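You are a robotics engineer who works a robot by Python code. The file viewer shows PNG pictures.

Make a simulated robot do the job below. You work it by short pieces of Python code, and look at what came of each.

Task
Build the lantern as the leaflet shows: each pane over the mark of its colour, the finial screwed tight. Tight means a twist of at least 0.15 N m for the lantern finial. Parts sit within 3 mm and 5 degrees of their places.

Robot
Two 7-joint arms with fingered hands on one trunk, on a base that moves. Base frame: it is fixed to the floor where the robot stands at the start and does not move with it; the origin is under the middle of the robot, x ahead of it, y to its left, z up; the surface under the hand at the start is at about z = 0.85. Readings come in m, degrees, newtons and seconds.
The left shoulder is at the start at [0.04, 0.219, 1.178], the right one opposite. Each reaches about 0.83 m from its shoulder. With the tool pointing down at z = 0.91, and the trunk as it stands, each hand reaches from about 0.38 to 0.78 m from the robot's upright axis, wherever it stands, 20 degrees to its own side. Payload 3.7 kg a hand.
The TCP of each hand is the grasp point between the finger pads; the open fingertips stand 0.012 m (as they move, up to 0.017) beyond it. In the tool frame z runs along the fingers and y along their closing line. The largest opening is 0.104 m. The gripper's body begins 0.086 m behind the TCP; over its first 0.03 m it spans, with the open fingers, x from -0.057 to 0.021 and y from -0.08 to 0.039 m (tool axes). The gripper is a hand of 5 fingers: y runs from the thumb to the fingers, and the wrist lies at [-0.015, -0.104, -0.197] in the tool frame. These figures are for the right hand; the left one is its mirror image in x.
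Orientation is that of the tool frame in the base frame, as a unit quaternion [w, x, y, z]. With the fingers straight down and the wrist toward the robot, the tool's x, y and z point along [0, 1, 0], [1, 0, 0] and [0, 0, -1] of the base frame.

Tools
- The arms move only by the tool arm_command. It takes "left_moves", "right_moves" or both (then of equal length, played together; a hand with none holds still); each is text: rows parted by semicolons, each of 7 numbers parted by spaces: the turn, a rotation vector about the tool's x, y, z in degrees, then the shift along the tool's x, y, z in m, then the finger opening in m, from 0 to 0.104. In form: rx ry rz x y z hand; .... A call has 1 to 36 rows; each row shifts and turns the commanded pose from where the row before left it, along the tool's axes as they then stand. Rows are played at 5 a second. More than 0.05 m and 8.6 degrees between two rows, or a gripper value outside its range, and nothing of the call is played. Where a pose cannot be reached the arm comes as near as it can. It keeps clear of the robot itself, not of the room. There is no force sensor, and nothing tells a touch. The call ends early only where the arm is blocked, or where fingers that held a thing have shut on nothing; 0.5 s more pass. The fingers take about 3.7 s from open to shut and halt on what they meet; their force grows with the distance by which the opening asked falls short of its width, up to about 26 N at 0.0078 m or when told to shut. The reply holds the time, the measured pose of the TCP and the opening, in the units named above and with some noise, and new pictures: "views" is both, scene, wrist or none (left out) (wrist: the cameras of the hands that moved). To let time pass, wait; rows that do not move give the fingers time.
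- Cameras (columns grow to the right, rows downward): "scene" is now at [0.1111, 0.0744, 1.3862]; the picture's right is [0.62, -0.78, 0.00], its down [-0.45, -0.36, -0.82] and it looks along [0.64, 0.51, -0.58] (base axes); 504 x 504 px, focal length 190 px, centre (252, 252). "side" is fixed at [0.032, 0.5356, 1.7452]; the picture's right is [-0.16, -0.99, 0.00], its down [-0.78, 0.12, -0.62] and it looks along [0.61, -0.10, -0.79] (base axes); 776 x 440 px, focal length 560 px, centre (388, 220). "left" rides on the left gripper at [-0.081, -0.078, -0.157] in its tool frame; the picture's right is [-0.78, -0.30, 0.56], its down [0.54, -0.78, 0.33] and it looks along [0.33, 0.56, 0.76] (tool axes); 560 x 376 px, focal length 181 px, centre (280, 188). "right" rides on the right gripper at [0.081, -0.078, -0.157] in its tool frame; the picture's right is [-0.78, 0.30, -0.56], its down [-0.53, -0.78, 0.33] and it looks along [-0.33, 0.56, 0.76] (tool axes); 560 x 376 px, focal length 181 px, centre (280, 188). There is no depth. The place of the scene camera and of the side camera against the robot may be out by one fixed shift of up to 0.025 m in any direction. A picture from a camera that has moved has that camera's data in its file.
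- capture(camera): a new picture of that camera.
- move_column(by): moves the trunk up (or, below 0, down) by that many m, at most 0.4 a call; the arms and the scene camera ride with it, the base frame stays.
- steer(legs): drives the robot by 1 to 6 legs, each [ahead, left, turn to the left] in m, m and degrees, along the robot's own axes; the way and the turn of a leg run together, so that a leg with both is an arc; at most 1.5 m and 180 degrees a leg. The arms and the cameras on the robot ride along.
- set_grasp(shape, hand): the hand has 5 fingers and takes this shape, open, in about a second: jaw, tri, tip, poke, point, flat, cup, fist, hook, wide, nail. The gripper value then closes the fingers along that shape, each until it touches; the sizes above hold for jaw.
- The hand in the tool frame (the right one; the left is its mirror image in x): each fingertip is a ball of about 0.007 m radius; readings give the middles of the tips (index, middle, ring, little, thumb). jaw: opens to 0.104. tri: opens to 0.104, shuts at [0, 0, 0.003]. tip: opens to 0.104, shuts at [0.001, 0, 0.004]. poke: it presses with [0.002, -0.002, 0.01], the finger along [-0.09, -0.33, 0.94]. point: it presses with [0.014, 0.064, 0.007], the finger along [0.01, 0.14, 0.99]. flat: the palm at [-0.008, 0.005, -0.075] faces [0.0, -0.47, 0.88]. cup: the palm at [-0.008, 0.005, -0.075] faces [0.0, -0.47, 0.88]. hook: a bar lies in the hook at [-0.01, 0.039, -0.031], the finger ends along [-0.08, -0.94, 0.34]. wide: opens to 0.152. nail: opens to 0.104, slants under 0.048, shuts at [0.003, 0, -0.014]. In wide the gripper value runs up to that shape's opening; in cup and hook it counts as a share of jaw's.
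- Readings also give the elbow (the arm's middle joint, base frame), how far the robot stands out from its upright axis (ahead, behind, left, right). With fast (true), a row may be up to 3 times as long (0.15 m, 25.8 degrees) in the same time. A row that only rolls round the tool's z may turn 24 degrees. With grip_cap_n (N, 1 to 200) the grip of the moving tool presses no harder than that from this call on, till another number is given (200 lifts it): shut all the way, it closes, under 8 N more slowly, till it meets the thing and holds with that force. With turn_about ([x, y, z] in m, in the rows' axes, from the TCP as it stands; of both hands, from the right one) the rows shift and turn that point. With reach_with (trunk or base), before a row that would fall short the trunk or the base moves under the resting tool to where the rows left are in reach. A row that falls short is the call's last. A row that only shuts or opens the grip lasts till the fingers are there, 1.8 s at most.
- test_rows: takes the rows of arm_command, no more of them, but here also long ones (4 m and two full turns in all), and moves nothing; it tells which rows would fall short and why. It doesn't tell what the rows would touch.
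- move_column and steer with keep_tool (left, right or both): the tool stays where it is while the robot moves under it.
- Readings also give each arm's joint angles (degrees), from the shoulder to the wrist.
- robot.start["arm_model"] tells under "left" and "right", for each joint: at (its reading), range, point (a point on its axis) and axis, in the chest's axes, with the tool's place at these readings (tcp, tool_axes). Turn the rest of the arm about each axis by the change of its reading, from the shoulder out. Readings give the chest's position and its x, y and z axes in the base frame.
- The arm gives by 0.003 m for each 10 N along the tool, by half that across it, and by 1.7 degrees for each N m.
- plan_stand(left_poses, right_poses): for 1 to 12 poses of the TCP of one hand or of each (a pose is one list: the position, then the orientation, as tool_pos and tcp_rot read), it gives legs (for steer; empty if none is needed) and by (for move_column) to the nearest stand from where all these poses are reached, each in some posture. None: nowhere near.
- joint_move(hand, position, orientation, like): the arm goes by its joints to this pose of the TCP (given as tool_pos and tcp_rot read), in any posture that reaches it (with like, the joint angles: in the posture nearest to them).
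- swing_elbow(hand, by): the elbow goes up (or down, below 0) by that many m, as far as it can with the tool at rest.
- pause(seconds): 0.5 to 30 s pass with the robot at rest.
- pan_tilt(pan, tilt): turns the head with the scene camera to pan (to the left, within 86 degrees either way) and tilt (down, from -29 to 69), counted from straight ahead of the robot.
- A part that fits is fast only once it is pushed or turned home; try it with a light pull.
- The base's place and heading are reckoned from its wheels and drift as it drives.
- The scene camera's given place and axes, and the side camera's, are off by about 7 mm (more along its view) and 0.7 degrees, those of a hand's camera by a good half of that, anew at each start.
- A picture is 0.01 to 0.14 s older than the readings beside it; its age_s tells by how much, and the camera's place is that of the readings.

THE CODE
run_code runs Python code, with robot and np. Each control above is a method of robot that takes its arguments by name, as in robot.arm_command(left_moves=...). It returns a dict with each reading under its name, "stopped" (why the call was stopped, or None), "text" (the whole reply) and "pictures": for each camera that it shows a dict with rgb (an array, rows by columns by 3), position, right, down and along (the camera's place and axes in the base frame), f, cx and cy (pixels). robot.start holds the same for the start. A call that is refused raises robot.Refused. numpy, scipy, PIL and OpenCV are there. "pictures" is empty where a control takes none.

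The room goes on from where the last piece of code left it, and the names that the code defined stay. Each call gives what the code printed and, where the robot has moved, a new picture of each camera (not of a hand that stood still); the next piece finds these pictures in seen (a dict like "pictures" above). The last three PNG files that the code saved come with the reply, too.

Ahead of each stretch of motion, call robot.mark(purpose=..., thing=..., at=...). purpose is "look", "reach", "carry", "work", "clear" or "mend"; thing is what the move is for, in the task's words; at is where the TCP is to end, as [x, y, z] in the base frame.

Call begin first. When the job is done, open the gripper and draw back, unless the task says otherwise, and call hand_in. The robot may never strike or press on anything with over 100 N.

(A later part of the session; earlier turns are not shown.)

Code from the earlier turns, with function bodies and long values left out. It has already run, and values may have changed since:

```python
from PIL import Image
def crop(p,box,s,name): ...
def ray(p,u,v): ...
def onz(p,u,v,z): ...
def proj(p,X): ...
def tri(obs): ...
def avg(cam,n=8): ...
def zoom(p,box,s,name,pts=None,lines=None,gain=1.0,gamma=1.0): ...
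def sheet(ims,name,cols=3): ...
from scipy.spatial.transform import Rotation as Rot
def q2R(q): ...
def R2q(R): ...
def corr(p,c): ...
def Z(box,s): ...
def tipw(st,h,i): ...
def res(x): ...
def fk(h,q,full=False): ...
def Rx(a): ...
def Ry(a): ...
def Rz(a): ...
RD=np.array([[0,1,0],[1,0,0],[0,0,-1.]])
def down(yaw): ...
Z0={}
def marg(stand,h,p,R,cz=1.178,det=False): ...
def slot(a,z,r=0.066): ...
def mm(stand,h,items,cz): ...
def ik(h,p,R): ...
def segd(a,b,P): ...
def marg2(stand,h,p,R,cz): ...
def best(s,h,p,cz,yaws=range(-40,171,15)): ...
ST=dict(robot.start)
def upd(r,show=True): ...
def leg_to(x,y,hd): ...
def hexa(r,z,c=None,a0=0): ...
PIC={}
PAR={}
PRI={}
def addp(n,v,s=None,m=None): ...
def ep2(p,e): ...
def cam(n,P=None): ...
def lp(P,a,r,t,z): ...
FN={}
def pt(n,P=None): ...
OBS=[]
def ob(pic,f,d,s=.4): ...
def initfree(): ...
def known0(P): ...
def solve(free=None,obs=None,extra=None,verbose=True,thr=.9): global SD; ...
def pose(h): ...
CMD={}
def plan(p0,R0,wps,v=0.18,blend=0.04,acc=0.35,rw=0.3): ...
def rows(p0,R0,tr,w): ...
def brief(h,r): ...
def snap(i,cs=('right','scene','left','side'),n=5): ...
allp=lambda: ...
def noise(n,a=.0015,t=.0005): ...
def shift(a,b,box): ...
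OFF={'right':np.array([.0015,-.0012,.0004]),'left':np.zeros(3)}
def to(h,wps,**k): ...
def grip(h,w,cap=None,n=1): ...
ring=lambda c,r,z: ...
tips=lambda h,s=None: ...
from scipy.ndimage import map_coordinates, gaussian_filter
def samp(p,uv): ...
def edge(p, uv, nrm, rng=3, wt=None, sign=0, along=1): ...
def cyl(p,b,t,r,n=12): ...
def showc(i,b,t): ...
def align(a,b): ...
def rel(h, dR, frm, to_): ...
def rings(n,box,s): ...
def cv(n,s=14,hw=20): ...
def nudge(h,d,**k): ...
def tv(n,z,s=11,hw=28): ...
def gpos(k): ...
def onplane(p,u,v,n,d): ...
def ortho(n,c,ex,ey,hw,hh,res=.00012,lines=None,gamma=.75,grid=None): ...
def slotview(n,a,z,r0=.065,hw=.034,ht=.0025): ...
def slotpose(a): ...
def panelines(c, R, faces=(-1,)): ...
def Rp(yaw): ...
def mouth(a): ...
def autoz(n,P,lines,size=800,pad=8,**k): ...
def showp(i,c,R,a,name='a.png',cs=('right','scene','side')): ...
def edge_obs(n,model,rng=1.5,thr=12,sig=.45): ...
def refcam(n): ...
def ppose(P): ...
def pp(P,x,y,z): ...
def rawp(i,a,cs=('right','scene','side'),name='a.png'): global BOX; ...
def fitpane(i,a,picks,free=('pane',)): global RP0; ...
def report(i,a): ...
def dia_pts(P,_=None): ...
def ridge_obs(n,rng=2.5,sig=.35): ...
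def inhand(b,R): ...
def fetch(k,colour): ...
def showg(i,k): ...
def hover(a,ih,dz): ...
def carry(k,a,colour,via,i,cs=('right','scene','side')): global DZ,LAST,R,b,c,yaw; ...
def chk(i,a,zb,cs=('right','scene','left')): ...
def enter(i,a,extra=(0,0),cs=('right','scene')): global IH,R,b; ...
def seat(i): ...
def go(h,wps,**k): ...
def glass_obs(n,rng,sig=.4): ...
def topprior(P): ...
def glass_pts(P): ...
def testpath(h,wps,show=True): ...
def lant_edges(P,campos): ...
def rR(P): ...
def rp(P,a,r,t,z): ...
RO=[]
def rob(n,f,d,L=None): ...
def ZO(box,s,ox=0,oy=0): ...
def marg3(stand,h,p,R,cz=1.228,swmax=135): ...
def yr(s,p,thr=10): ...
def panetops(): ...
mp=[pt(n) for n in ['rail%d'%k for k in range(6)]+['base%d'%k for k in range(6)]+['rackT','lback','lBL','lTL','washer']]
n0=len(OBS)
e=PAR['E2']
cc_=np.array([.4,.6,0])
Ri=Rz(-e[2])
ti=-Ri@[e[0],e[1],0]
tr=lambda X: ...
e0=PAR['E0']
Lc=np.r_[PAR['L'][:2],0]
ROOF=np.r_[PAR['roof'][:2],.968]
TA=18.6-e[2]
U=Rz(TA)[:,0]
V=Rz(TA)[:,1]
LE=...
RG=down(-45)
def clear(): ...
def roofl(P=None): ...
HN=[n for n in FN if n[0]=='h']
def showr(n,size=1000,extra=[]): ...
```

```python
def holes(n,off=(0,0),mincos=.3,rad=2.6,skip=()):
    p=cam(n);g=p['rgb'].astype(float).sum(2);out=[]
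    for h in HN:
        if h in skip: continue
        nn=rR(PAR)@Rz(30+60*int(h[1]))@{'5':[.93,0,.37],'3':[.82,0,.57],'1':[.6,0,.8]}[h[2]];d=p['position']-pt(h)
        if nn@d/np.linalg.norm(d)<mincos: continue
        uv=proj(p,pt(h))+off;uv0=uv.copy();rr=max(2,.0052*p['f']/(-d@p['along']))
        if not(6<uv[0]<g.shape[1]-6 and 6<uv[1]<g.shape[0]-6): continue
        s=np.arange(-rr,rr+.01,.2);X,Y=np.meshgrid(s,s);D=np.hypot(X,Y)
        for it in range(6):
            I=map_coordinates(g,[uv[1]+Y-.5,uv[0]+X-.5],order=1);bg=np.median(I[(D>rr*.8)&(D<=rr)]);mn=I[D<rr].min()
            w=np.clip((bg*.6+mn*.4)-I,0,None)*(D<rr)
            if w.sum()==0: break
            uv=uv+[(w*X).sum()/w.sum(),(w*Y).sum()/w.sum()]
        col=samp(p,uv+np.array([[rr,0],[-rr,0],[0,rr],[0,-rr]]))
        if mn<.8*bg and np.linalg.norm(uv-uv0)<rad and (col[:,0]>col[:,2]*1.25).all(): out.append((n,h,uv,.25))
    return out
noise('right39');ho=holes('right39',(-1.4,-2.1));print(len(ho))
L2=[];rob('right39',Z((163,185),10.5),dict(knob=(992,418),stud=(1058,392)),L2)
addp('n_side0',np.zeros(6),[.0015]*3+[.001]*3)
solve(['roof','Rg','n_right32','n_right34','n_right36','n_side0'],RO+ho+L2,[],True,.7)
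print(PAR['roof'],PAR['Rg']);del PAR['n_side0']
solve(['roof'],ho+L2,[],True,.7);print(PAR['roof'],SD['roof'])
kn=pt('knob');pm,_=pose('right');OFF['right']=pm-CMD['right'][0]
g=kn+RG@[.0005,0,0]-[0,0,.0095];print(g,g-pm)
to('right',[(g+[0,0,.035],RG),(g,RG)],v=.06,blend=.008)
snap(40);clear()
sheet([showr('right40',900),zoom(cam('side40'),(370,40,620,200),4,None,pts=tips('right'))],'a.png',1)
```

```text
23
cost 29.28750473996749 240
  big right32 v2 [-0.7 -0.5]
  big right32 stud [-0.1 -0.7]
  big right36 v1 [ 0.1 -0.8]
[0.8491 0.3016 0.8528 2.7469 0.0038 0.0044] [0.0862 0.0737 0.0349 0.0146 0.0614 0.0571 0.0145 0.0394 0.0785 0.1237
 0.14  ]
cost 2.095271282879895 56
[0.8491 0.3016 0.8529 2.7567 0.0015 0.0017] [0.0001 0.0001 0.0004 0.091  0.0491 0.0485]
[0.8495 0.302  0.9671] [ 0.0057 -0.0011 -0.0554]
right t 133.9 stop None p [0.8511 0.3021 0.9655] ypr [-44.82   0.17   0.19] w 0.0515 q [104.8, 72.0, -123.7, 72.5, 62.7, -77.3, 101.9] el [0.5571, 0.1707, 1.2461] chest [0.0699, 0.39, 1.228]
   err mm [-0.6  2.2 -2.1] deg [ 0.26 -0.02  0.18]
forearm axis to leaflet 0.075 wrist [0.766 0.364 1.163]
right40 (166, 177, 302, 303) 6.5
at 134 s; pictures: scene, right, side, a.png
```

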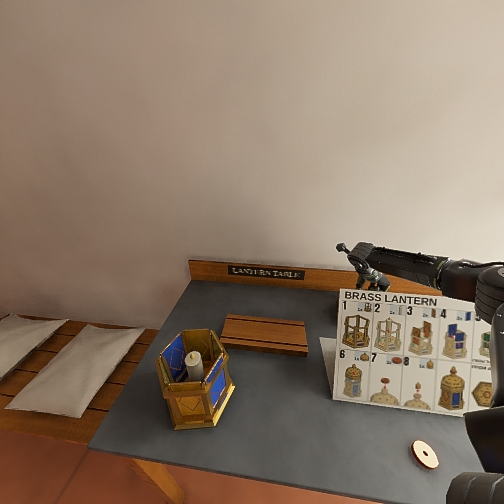

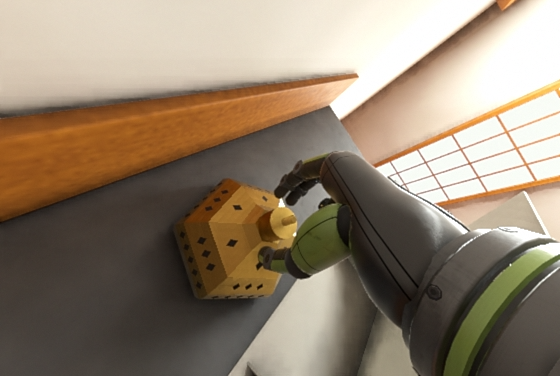

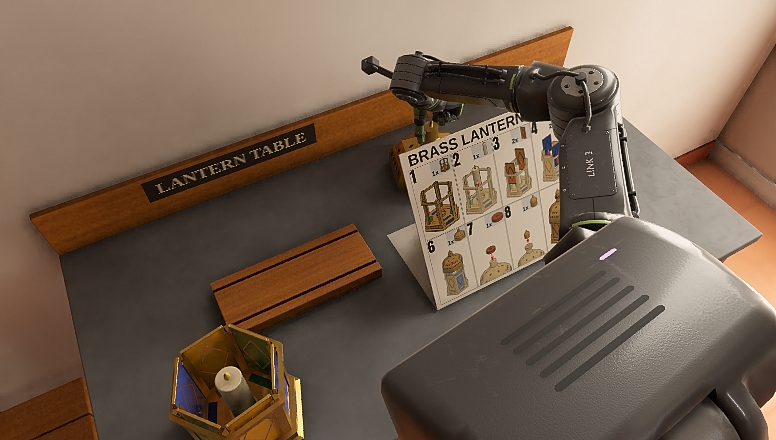

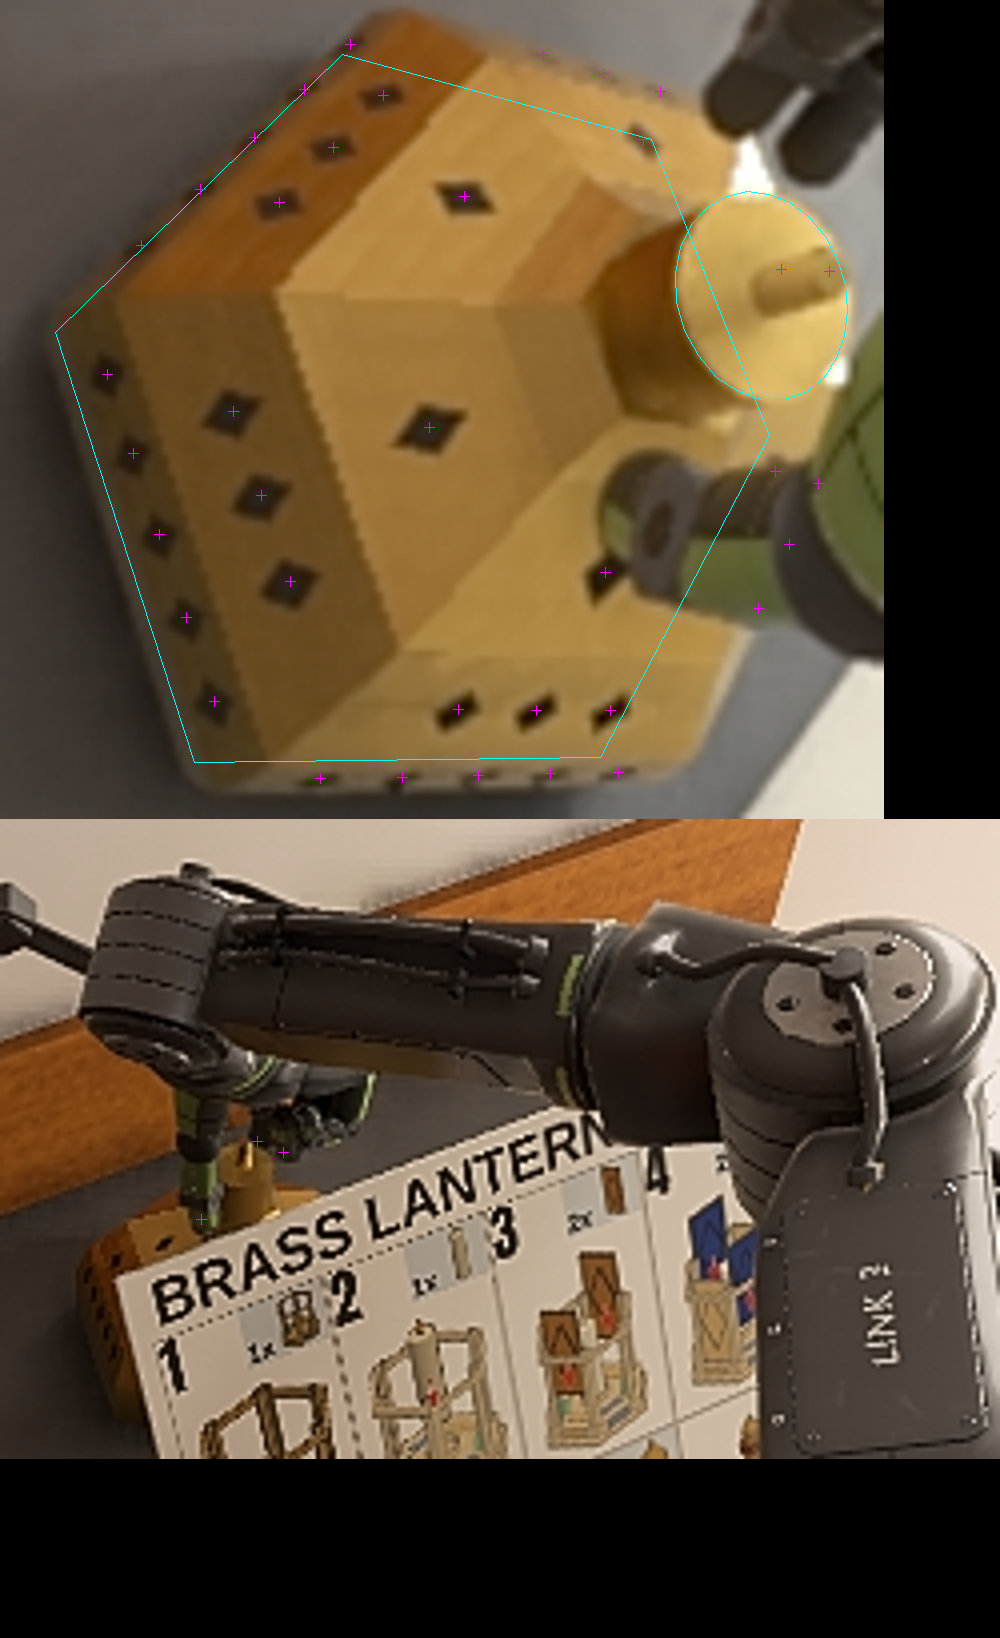

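```python
import inspect
print(PAR['roof'],PRI['roof'],PAR['Rg'])
print(pose('right'))
print(CMD['right'],OFF)
```

```text
[0.8491 0.3016 0.8529 2.7567 0.0015 0.0017] (array([0.846 , 0.301 , 0.8536, 2.5606, 0.    , 0.    ]), array([ 0.05 ,  0.05 ,  0.001, 20.   ,  0.05 ,  0.05 ])) [0.0862 0.0737 0.0349 0.0146 0.0614 0.0571 0.0145 0.0394 0.0785 0.1237
 0.14  ]
(array([0.8511, 0.3021, 0.9655]), array([[ 0.7049,  0.7093,  0.0003],
       [ 0.7093, -0.7049,  0.0045],
       [ 0.0034, -0.0029, -1.    ]]))
(array([0.8517, 0.2999, 0.9676]), array([[ 0.7071,  0.7071,  0.    ],
       [ 0.7071, -0.7071,  0.    ],
       [ 0.    ,  0.    , -1.    ]])) {'right': array([-0.0022,  0.0021, -0.0005]), 'left': array([0., 0., 0.])}
at 134 s; pictures: none, as the robot has not moved
```

```python
a=Image.fromarray(cam('right40')['rgb'].astype(np.uint8)).resize((1120,752),Image.BICUBIC);a.save('a.png')
Image.fromarray(cam('scene40')['rgb'].astype(np.uint8)).resize((1008,1008),Image.BICUBIC).save('b.png')
Image.fromarray(cam('side40')['rgb'].astype(np.uint8)).resize((1552,880),Image.BICUBIC).save('c.png')
print(ST['text'])
```

```text
time: 133.9
left_tool_pos: [-0.0658, 0.8389, 1.2443]
left_tcp_rot: [0.0, 0.346, 0.938, -0.001]
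left_width: 0.1037
left_shape: jaw
left_fingertips: [[-0.0052, 0.0583, 0.0034], [0.0106, 0.0588, 0.0038], [0.0283, 0.0598, 0.0012], [0.0438, 0.0572, -0.019], [0.0003, -0.0588, 0.0013]]
left_joint angles: [67.3, 120.9, -25.3, 127.9, 116.3, -80.6, 21.0]
left_elbow: [-0.3741, 0.6377, 1.3048]
right_tool_pos: [0.8511, 0.3021, 0.9655]
right_tcp_rot: [-0.002, 0.923, 0.384, 0.001]
right_width: 0.0515
right_shape: tri
right_fingertips: [[0.0082, 0.033, 0.0044], [-0.0078, 0.033, 0.0038], [-0.0257, -0.0082, -0.0553], [-0.0374, -0.008, -0.0622], [0.0, -0.0343, 0.0024]]
right_joint angles: [104.8, 72.0, -123.7, 72.5, 62.7, -77.3, 101.9]
right_elbow: [0.5571, 0.1707, 1.2461]
right joints allow a turn about the tool's z of: [50.0, -130.0]
trunk travel left (down, up): [-0.466, 0.005]
robot x, y, heading: [0.0669, 0.3904, 49.3]
stands out: [0.476, 0.293, 0.57, 0.719]
chest position: [0.0699, 0.39, 1.228]
chest axes: [[0.6497, 0.7602, -0.0006], [-0.7602, 0.6497, 0.0006], [0.0008, 0.0001, 1.0]]
head pan, tilt: [-25.0, 30.0]
at 134 s; pictures: a.png, b.png, c.png
```

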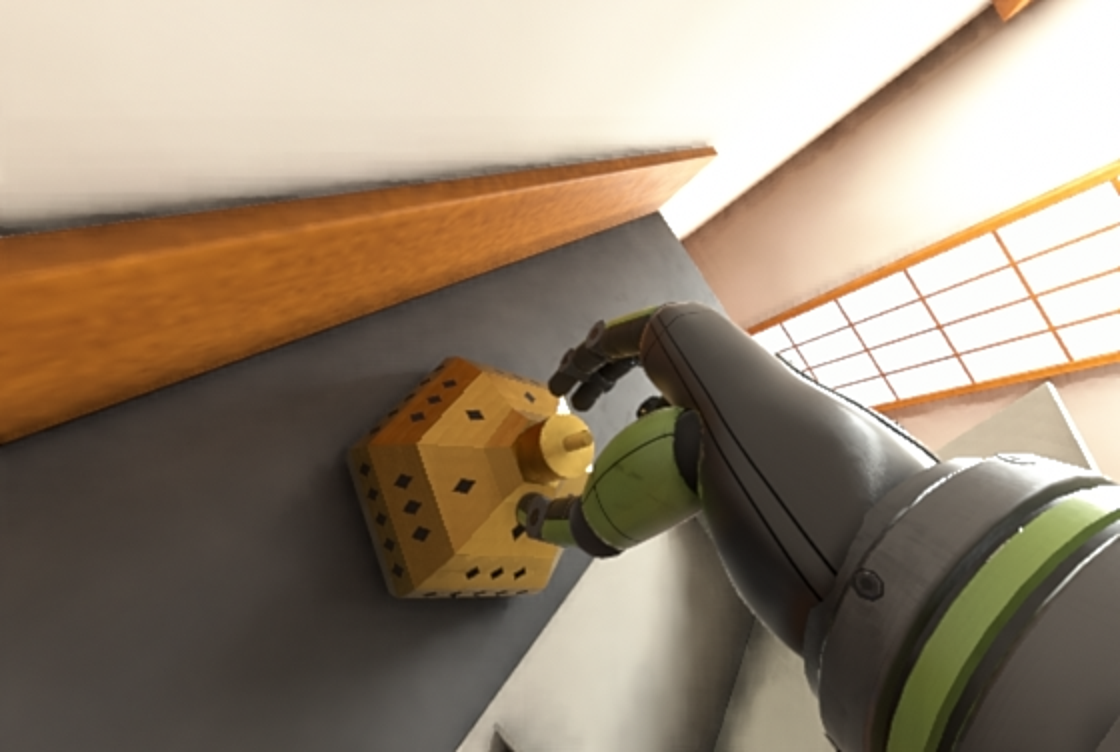

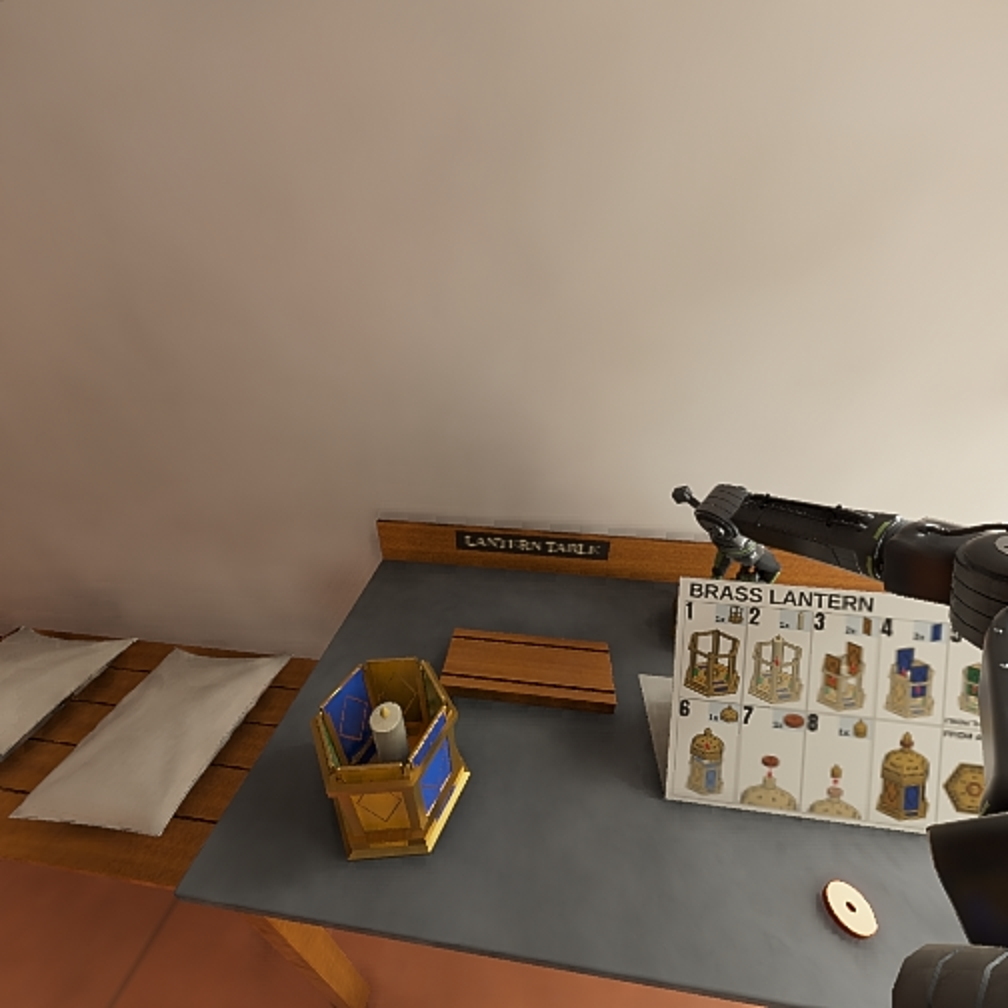

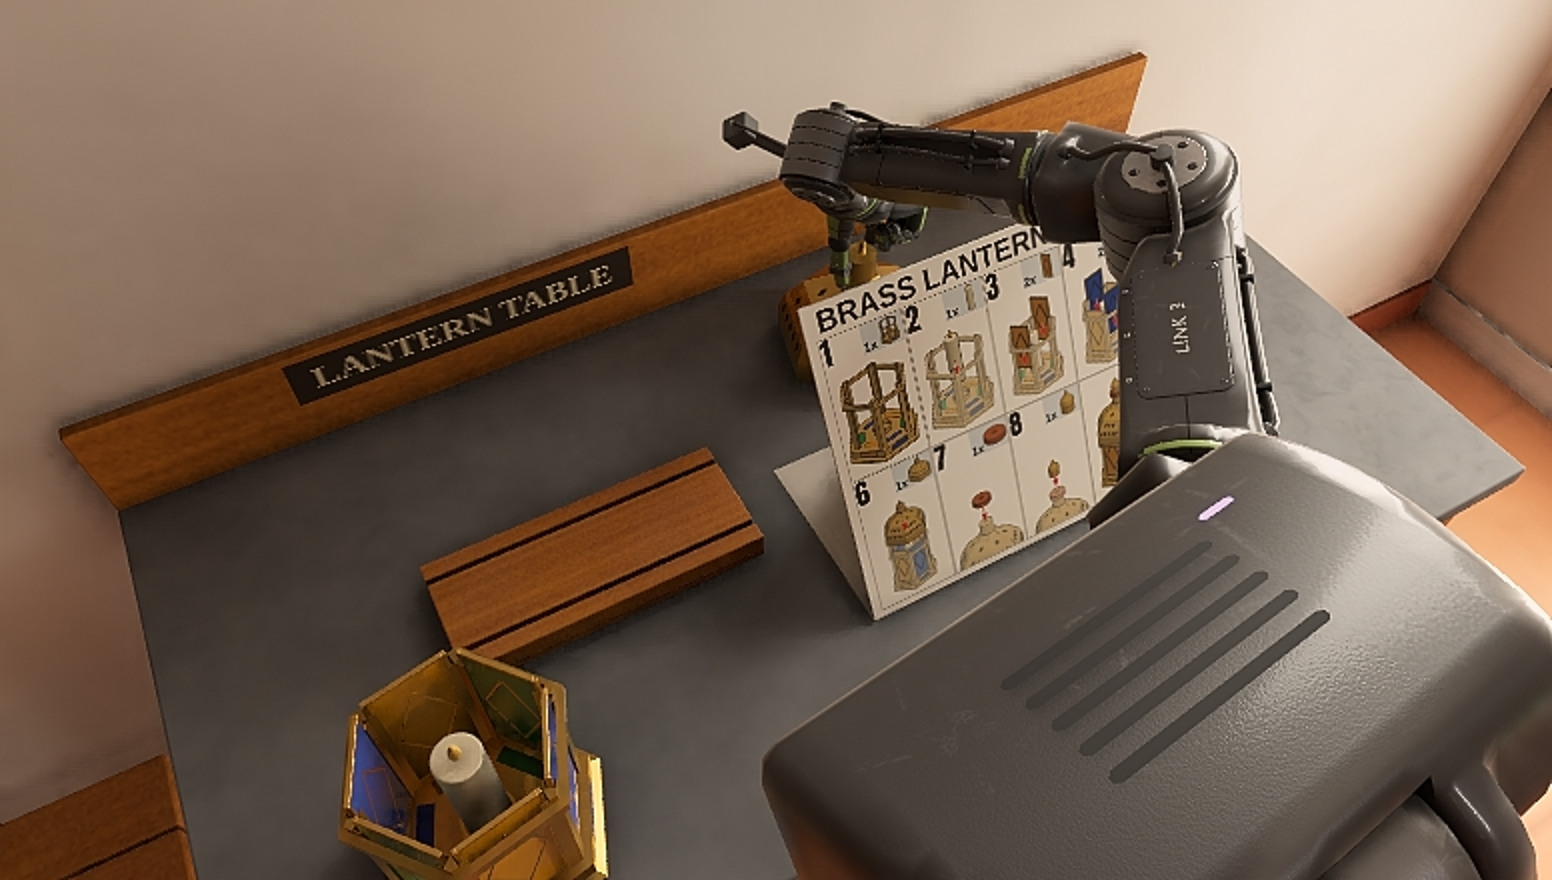

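```python
grip('right',0,cap=22)
snap(41)
noise('right41')
im=showr('right41',1000);im.save('a.png')
ob=holes('right41');print([(o[1],(o[2]-proj(cam('right41'),pt(o[1]))).round(1)) for o in ob])
```

```text
right t 136.0 stop None p [0.8512 0.3017 0.9652] ypr [-44.82   0.21   0.09] w 0.0232 q [104.8, 72.1, -123.7, 72.5, 62.7, -77.3, 101.9] el [0.5571, 0.1707, 1.2461] chest [0.0701, 0.3899, 1.228]
   err mm [-0.5  1.8 -2.4] deg [0.21 0.09 0.18]
   tips [[0.0095, 0.0162, 0.0033], [-0.0079, 0.0171, 0.0038], [-0.0237, -0.0064, -0.0599], [-0.0366, -0.0077, -0.0658], [0.0, -0.0231, 0.0031]]
right41 (166, 177, 302, 303) 7.0
[('h052', array([-0.3,  0.7])), ('h053', array([-0.1,  0.5])), ('h054', array([-0.1,  0.6])), ('h030', array([-0. ,  0.4])), ('h031', array([0. , 0.4])), ('h032', array([0.1, 0.4])), ('h010', array([0.1, 0.4])), ('h150', array([0.1, 0.4])), ('h151', array([0.1, 0.5])), ('h152', array([0. , 0.4])), ('h153', array([0. , 0.4])), ('h154', array([0.1, 0.4])), ('h130', array([-0. ,  0.5])), ('h131', array([0. , 0.5])), ('h132', array([-0. ,  0.6])), ('h110', array([0.2, 0.4])), ('h230', array([-0. ,  0.5])), ('h231', array([-0. ,  0.5])), ('h232', array([-0. ,  0.5])), ('h210', array([0.1, 0.4])), ('h510', array([0.1, 0.4]))]
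at 136 s; pictures: scene, right, side, a.png
```

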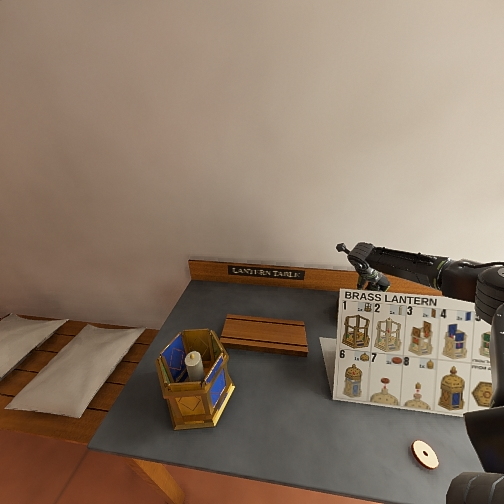

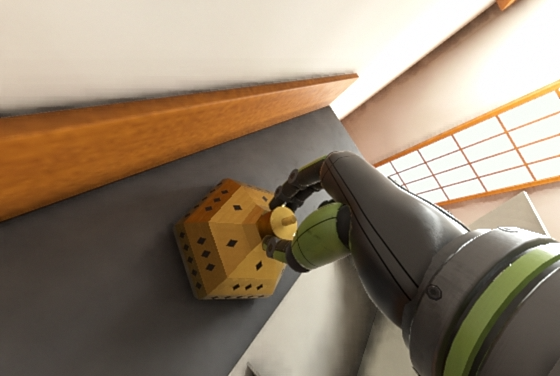

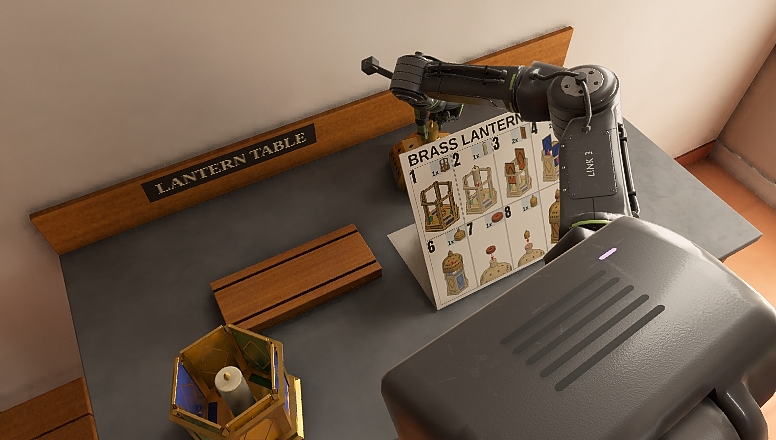

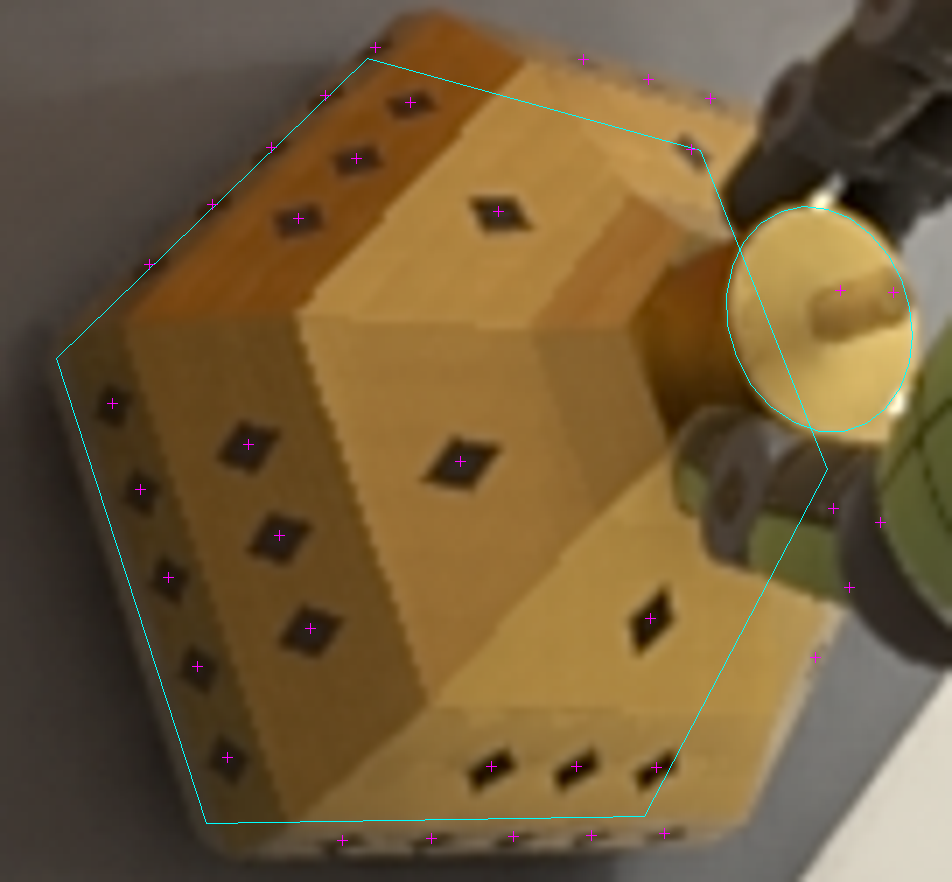

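```python
def roofpose(): return PAR['roof'][:3].copy(),rR(PAR)
def setroof(p,R):
    z=R[:,2];T=align([0,0,1],z);rv=np.degrees(Rot.from_matrix(T).as_rotvec());Y=T.T@R
    addp('roof',[*p,np.degrees(np.arctan2(Y[1,0],Y[0,0])),rv[0],rv[1]],[.02,.02,.02,10,10,10])
def inhand():
    p,R=pose('right');rp_,rR_=roofpose();return R.T@(rp_-p),R.T@rR_
def fromhand(ih):
    p,R=pose('right');setroof(p+R@ih[0],R@ih[1])
ROOF0=PAR['roof'].copy()
setroof(*roofpose());solve(['roof'],holes('right41'),[]);print(PAR['roof'],SD['roof'])
IH=inhand();print(IH)
robot.mark(purpose='carry',thing='roof',at=[float(Lc[0]),float(Lc[1]),1.117])
nudge('right',[0,0,.025],v=.1)
snap(42);noise('right42');fromhand(IH);print(PAR['roof'])
for it in range(2): solve(['roof'],holes('right42',rad=4),[])
print(PAR['roof'],SD['roof']);print(inhand())
showr('right42',1000).save('a.png')
```

```text
cost 2.1966454583112327 48
[0.8486 0.3019 0.8526 2.7459 0.1934 0.0543] [0.0003 0.0003 0.0004 0.118  0.2929 0.254 ]
(array([-0.0019, -0.0016,  0.1126]), array([[ 0.7381,  0.6747, -0.0002],
       [ 0.6747, -0.7381, -0.0006],
       [-0.0006,  0.0003, -1.    ]]))
right t 137.1 stop None p [0.8505 0.3016 0.9925] ypr [-44.82   0.21   0.09] w 0.0201 q [107.7, 73.0, -121.9, 73.4, 62.0, -81.1, 99.6] el [0.5585, 0.1645, 1.2513] chest [0.0689, 0.3907, 1.2294]
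   err mm [-1.2  1.7 -0.1] deg [0.21 0.09 0.18]
[0.8479 0.3018 0.8799 2.7459 0.1934 0.0543]
cost 2.0074652868825247 48
cost 1.9954387028770124 48
[0.847  0.3034 0.877  2.1064 0.5066 0.4062] [0.0003 0.0003 0.0004 0.1153 0.2998 0.2507]
(array([-0.0013, -0.0033,  0.1155]), array([[ 0.7305,  0.6829,  0.0003],
       [ 0.6829, -0.7305,  0.0076],
       [ 0.0054, -0.0053, -1.    ]]))
right42 (166, 178, 302, 304) 7.0
at 137 s; pictures: scene, right, side, a.png
```

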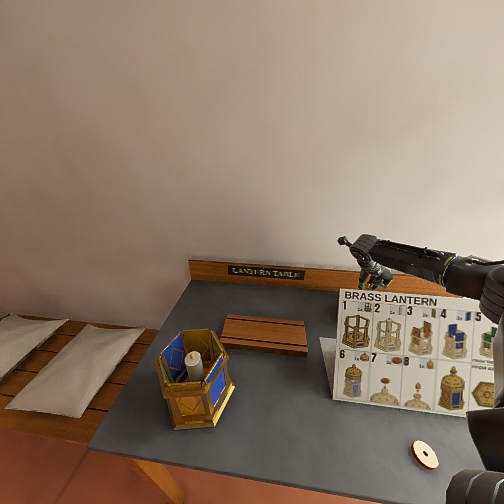

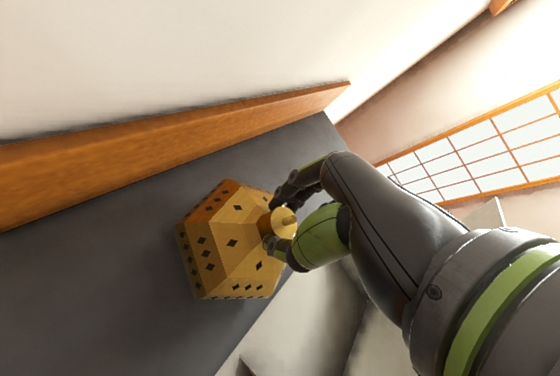

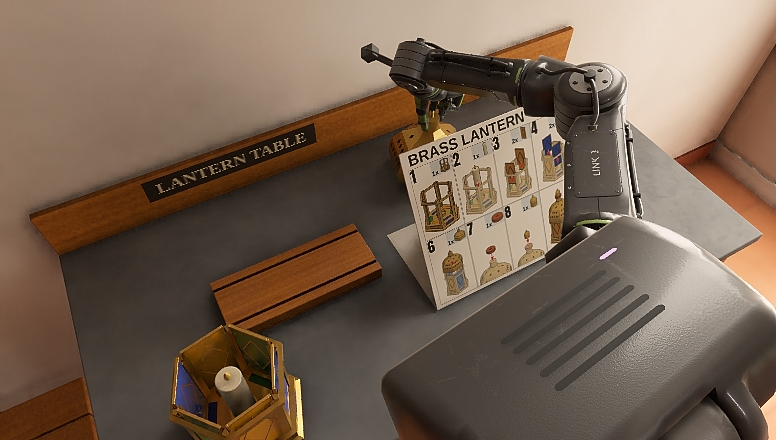

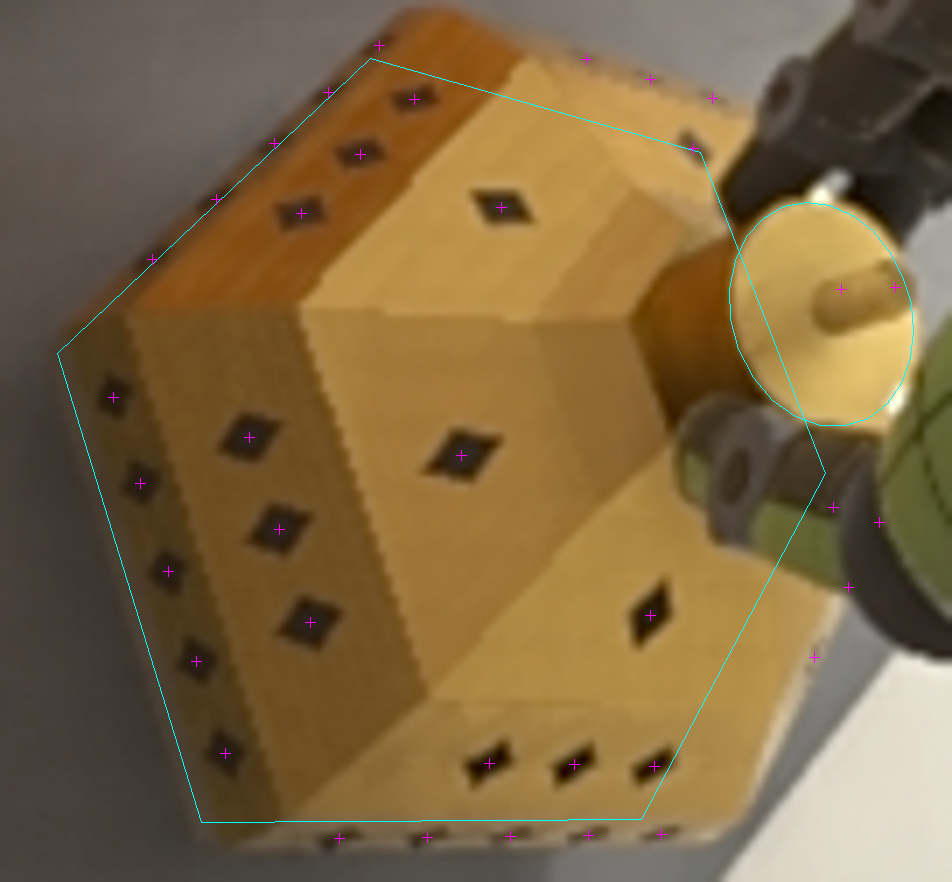

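```python
IH=inhand()
rp0,rR0=roofpose()
dR=Rz(PAR['L'][2]+120)@rR0.T
pf,Rf=rel('right',dR,rp0,[Lc[0],Lc[1],1.040])
print(pf,Rot.from_matrix(Rf@RD.T).as_euler('ZYX',degrees=True))
v1=U*.88+V*.28;v1=np.array([v1[0],v1[1],1.12])
d=v1-pf;d[2]=0;d/=np.linalg.norm(d)
v2=pf+d*.2;v2[2]=1.178
v3=pf+d*.03;v3[2]=1.175
wp=[(v1,down(-5)),(v2,down(35)),(v3,down(66)),(pf,Rf)]
p0,R0=CMD['right'];tr=plan(p0,R0,wp,.18,[.07,.08,.02],.25,.3);print(len(tr))
for p,R in tr: print(round(p[:2]@U[:2],3),round(p[:2]@V[:2],3),round(p[2]-.1155,3),round(np.linalg.norm(p[:2]-np.array(Lc)[:2]),3))
go('right',wp,v=.18,blend=[.07,.08,.02],acc=.25)
snap(43)
for c in ('right','scene','left'): noise(c+'43')
PAR['n_side43']=PAR['n_side13'].copy()
fromhand(IH);print(PAR['roof'])
for it in range(2): solve(['roof'],holes('right43',rad=4),[])
print(PAR['roof'],SD['roof']);print(inhand())
```

```text
[0.3702 0.7035 1.1556] [71.5112 -0.6455 -0.071 ]
24
0.902 0.028 0.879 0.624
0.901 0.04 0.886 0.613
0.899 0.062 0.896 0.594
0.897 0.091 0.911 0.568
0.894 0.123 0.926 0.541
0.891 0.154 0.942 0.515
0.888 0.186 0.958 0.489
0.886 0.217 0.973 0.464
0.88 0.248 0.988 0.437
0.867 0.278 1.002 0.408
0.849 0.305 1.014 0.376
0.825 0.329 1.024 0.342
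0.799 0.352 1.034 0.308
0.774 0.374 1.043 0.274
0.748 0.397 1.05 0.24
0.723 0.419 1.056 0.206
0.697 0.442 1.06 0.171
0.67 0.465 1.061 0.136
0.644 0.489 1.061 0.101
0.618 0.512 1.06 0.066
0.597 0.53 1.059 0.038
0.581 0.545 1.05 0.016
0.572 0.553 1.043 0.004
0.569 0.556 1.04 0.001
right t 142.8 stop None p [0.3689 0.7029 1.1559] ypr [71.36 -0.55  0.21] w 0.0198 q [119.4, 31.9, -97.5, 117.1, 81.4, -69.7, 68.4] el [0.5324, 0.3689, 1.3659] chest [0.0676, 0.393, 1.2273]
   err mm [-1.3 -0.6  0.3] deg [-0.01  0.29 -0.15]
[  0.3691   0.7005   1.0403 118.2866   0.1682   0.1446]
cost 18.185520559780166 46
  big right43 h310 [2.4 0.8]
cost 9.074679373449786 48
  big right43 h054 [1.2 0.7]
[  0.3702   0.7016   1.0438 119.3141   0.5776  -0.1448] [0.0003 0.0003 0.0004 0.1079 0.2354 0.2948]
(array([-0.0021, -0.0019,  0.1121]), array([[ 0.7426,  0.6697,  0.0028],
       [ 0.6697, -0.7426, -0.0008],
       [ 0.0015,  0.0025, -1.    ]]))
at 143 s; pictures: scene, right, side
```

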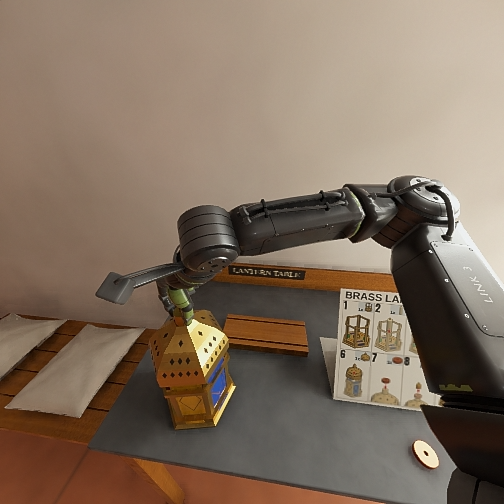

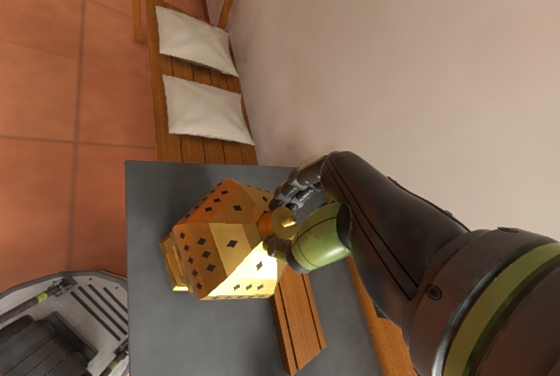

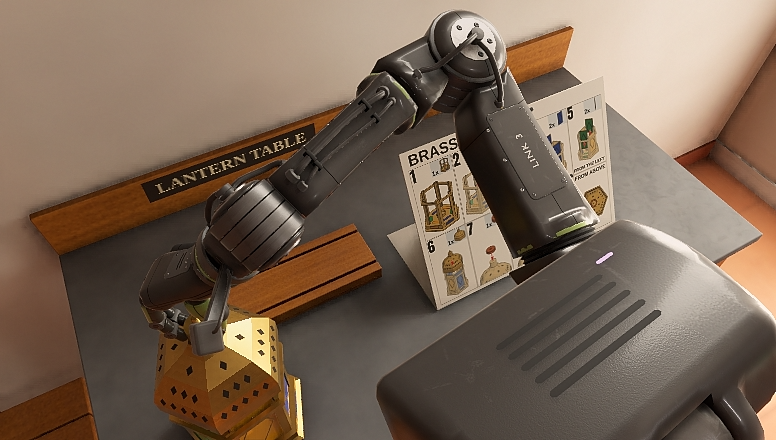

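```python
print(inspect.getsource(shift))
print([k for k in PAR if k.startswith('n_scene') or k.startswith('n_left')])
for i in (13,20,30,40):
    if 'scene%d'%i in PIC:
        print(i,'scene',shift('scene%d'%i,'scene43',(20,320,140,420)),shift('scene%d'%i,'scene43',(170,410,225,435)),PIC['scene%d'%i][0]['position'])
print('side',shift('side13','side43',(280,415,310,440)),shift('side13','side43',(20,190,100,270)))
Image.fromarray(cam('left43')['rgb'].astype(np.uint8)).resize((1120,752),Image.BICUBIC).save('b.png')
ex=[hexa(.088,1.0044,Lc,PAR['L'][2])]
print(ex[0][:2])
ims=[showr(n,900,ex) for n in ('scene43','side43','right43')]
sheet(ims,'a.png',2)
```

```text
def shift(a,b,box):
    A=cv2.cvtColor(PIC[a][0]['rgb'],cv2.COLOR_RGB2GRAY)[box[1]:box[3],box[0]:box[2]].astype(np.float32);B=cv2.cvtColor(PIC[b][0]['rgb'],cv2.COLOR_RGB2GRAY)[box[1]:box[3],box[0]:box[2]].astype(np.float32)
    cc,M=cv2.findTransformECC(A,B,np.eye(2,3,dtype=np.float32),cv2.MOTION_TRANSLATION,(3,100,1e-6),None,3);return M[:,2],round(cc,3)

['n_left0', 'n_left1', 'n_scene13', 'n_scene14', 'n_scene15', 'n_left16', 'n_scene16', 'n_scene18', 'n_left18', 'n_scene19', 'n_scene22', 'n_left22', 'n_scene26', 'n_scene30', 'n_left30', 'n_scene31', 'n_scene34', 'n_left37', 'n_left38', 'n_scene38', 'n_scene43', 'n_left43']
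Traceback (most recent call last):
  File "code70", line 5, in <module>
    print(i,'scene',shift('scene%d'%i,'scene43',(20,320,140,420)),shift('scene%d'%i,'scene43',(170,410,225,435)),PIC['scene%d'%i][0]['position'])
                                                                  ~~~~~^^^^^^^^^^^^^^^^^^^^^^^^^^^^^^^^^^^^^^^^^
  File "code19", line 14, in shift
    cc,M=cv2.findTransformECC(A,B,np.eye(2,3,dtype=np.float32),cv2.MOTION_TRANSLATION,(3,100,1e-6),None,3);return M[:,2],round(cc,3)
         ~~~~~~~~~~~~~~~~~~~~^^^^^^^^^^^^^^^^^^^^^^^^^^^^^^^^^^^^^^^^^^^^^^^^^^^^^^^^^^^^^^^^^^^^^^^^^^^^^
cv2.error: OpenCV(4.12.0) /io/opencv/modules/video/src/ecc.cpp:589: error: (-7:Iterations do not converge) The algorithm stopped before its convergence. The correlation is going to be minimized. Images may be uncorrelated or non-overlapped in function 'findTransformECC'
at 143 s; pictures: none, as the robot has not moved
```

```python
for i in (22,26,30,31,34,38,43):
    try: print(i,'scene',shift('scene%d'%i,'scene43',(20,320,140,420)),shift('scene%d'%i,'scene43',(170,410,225,435)),proj(cam('scene%d'%i),np.array([Lc[0]-.05,Lc[1]-.08,.87])),proj(cam('scene%d'%i),np.array([Lc[0]-.05,Lc[1]-.08,1.0])))
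    except Exception as e: print(i,'fail')
print('side',shift('side13','side43',(280,415,310,440)),shift('side13','side43',(20,190,100,270)))
Image.fromarray(cam('left43')['rgb'].astype(np.uint8)).resize((1120,752),Image.BICUBIC).save('b.png')
ex=[hexa(.088,1.0044,Lc,PAR['L'][2])]
print(ex[0][:2])
ims=[showr(n,900,ex) for n in ('scene43','side43','right43')]
sheet(ims,'a.png',2)
```

```text
22 fail
26 fail
30 fail
31 fail
34 fail
38 scene (array([ 0.1773, -0.193 ], dtype=float32), 0.996) (array([ 0.3423, -0.4178], dtype=float32), 0.954) [214.1534 423.1016] [208.4302 396.8439]
43 scene (array([ 0., -0.], dtype=float32), 1.0) (array([ 0., -0.], dtype=float32), 1.0) [214.6397 422.5878] [209.0013 396.2439]
side (array([-0.0284, -0.1576], dtype=float32), 0.989) (array([ 0.2355, -0.1364], dtype=float32), 0.993)
[array([0.4575, 0.7004, 1.0044]), array([0.4153, 0.7776, 1.0044])]
scene43 (145, 296, 238, 393) 9.0
side43 (153, 302, 289, 441) 6.0
right43 (166, 178, 302, 304) 6.5
at 143 s; pictures: b.png, a.png
```

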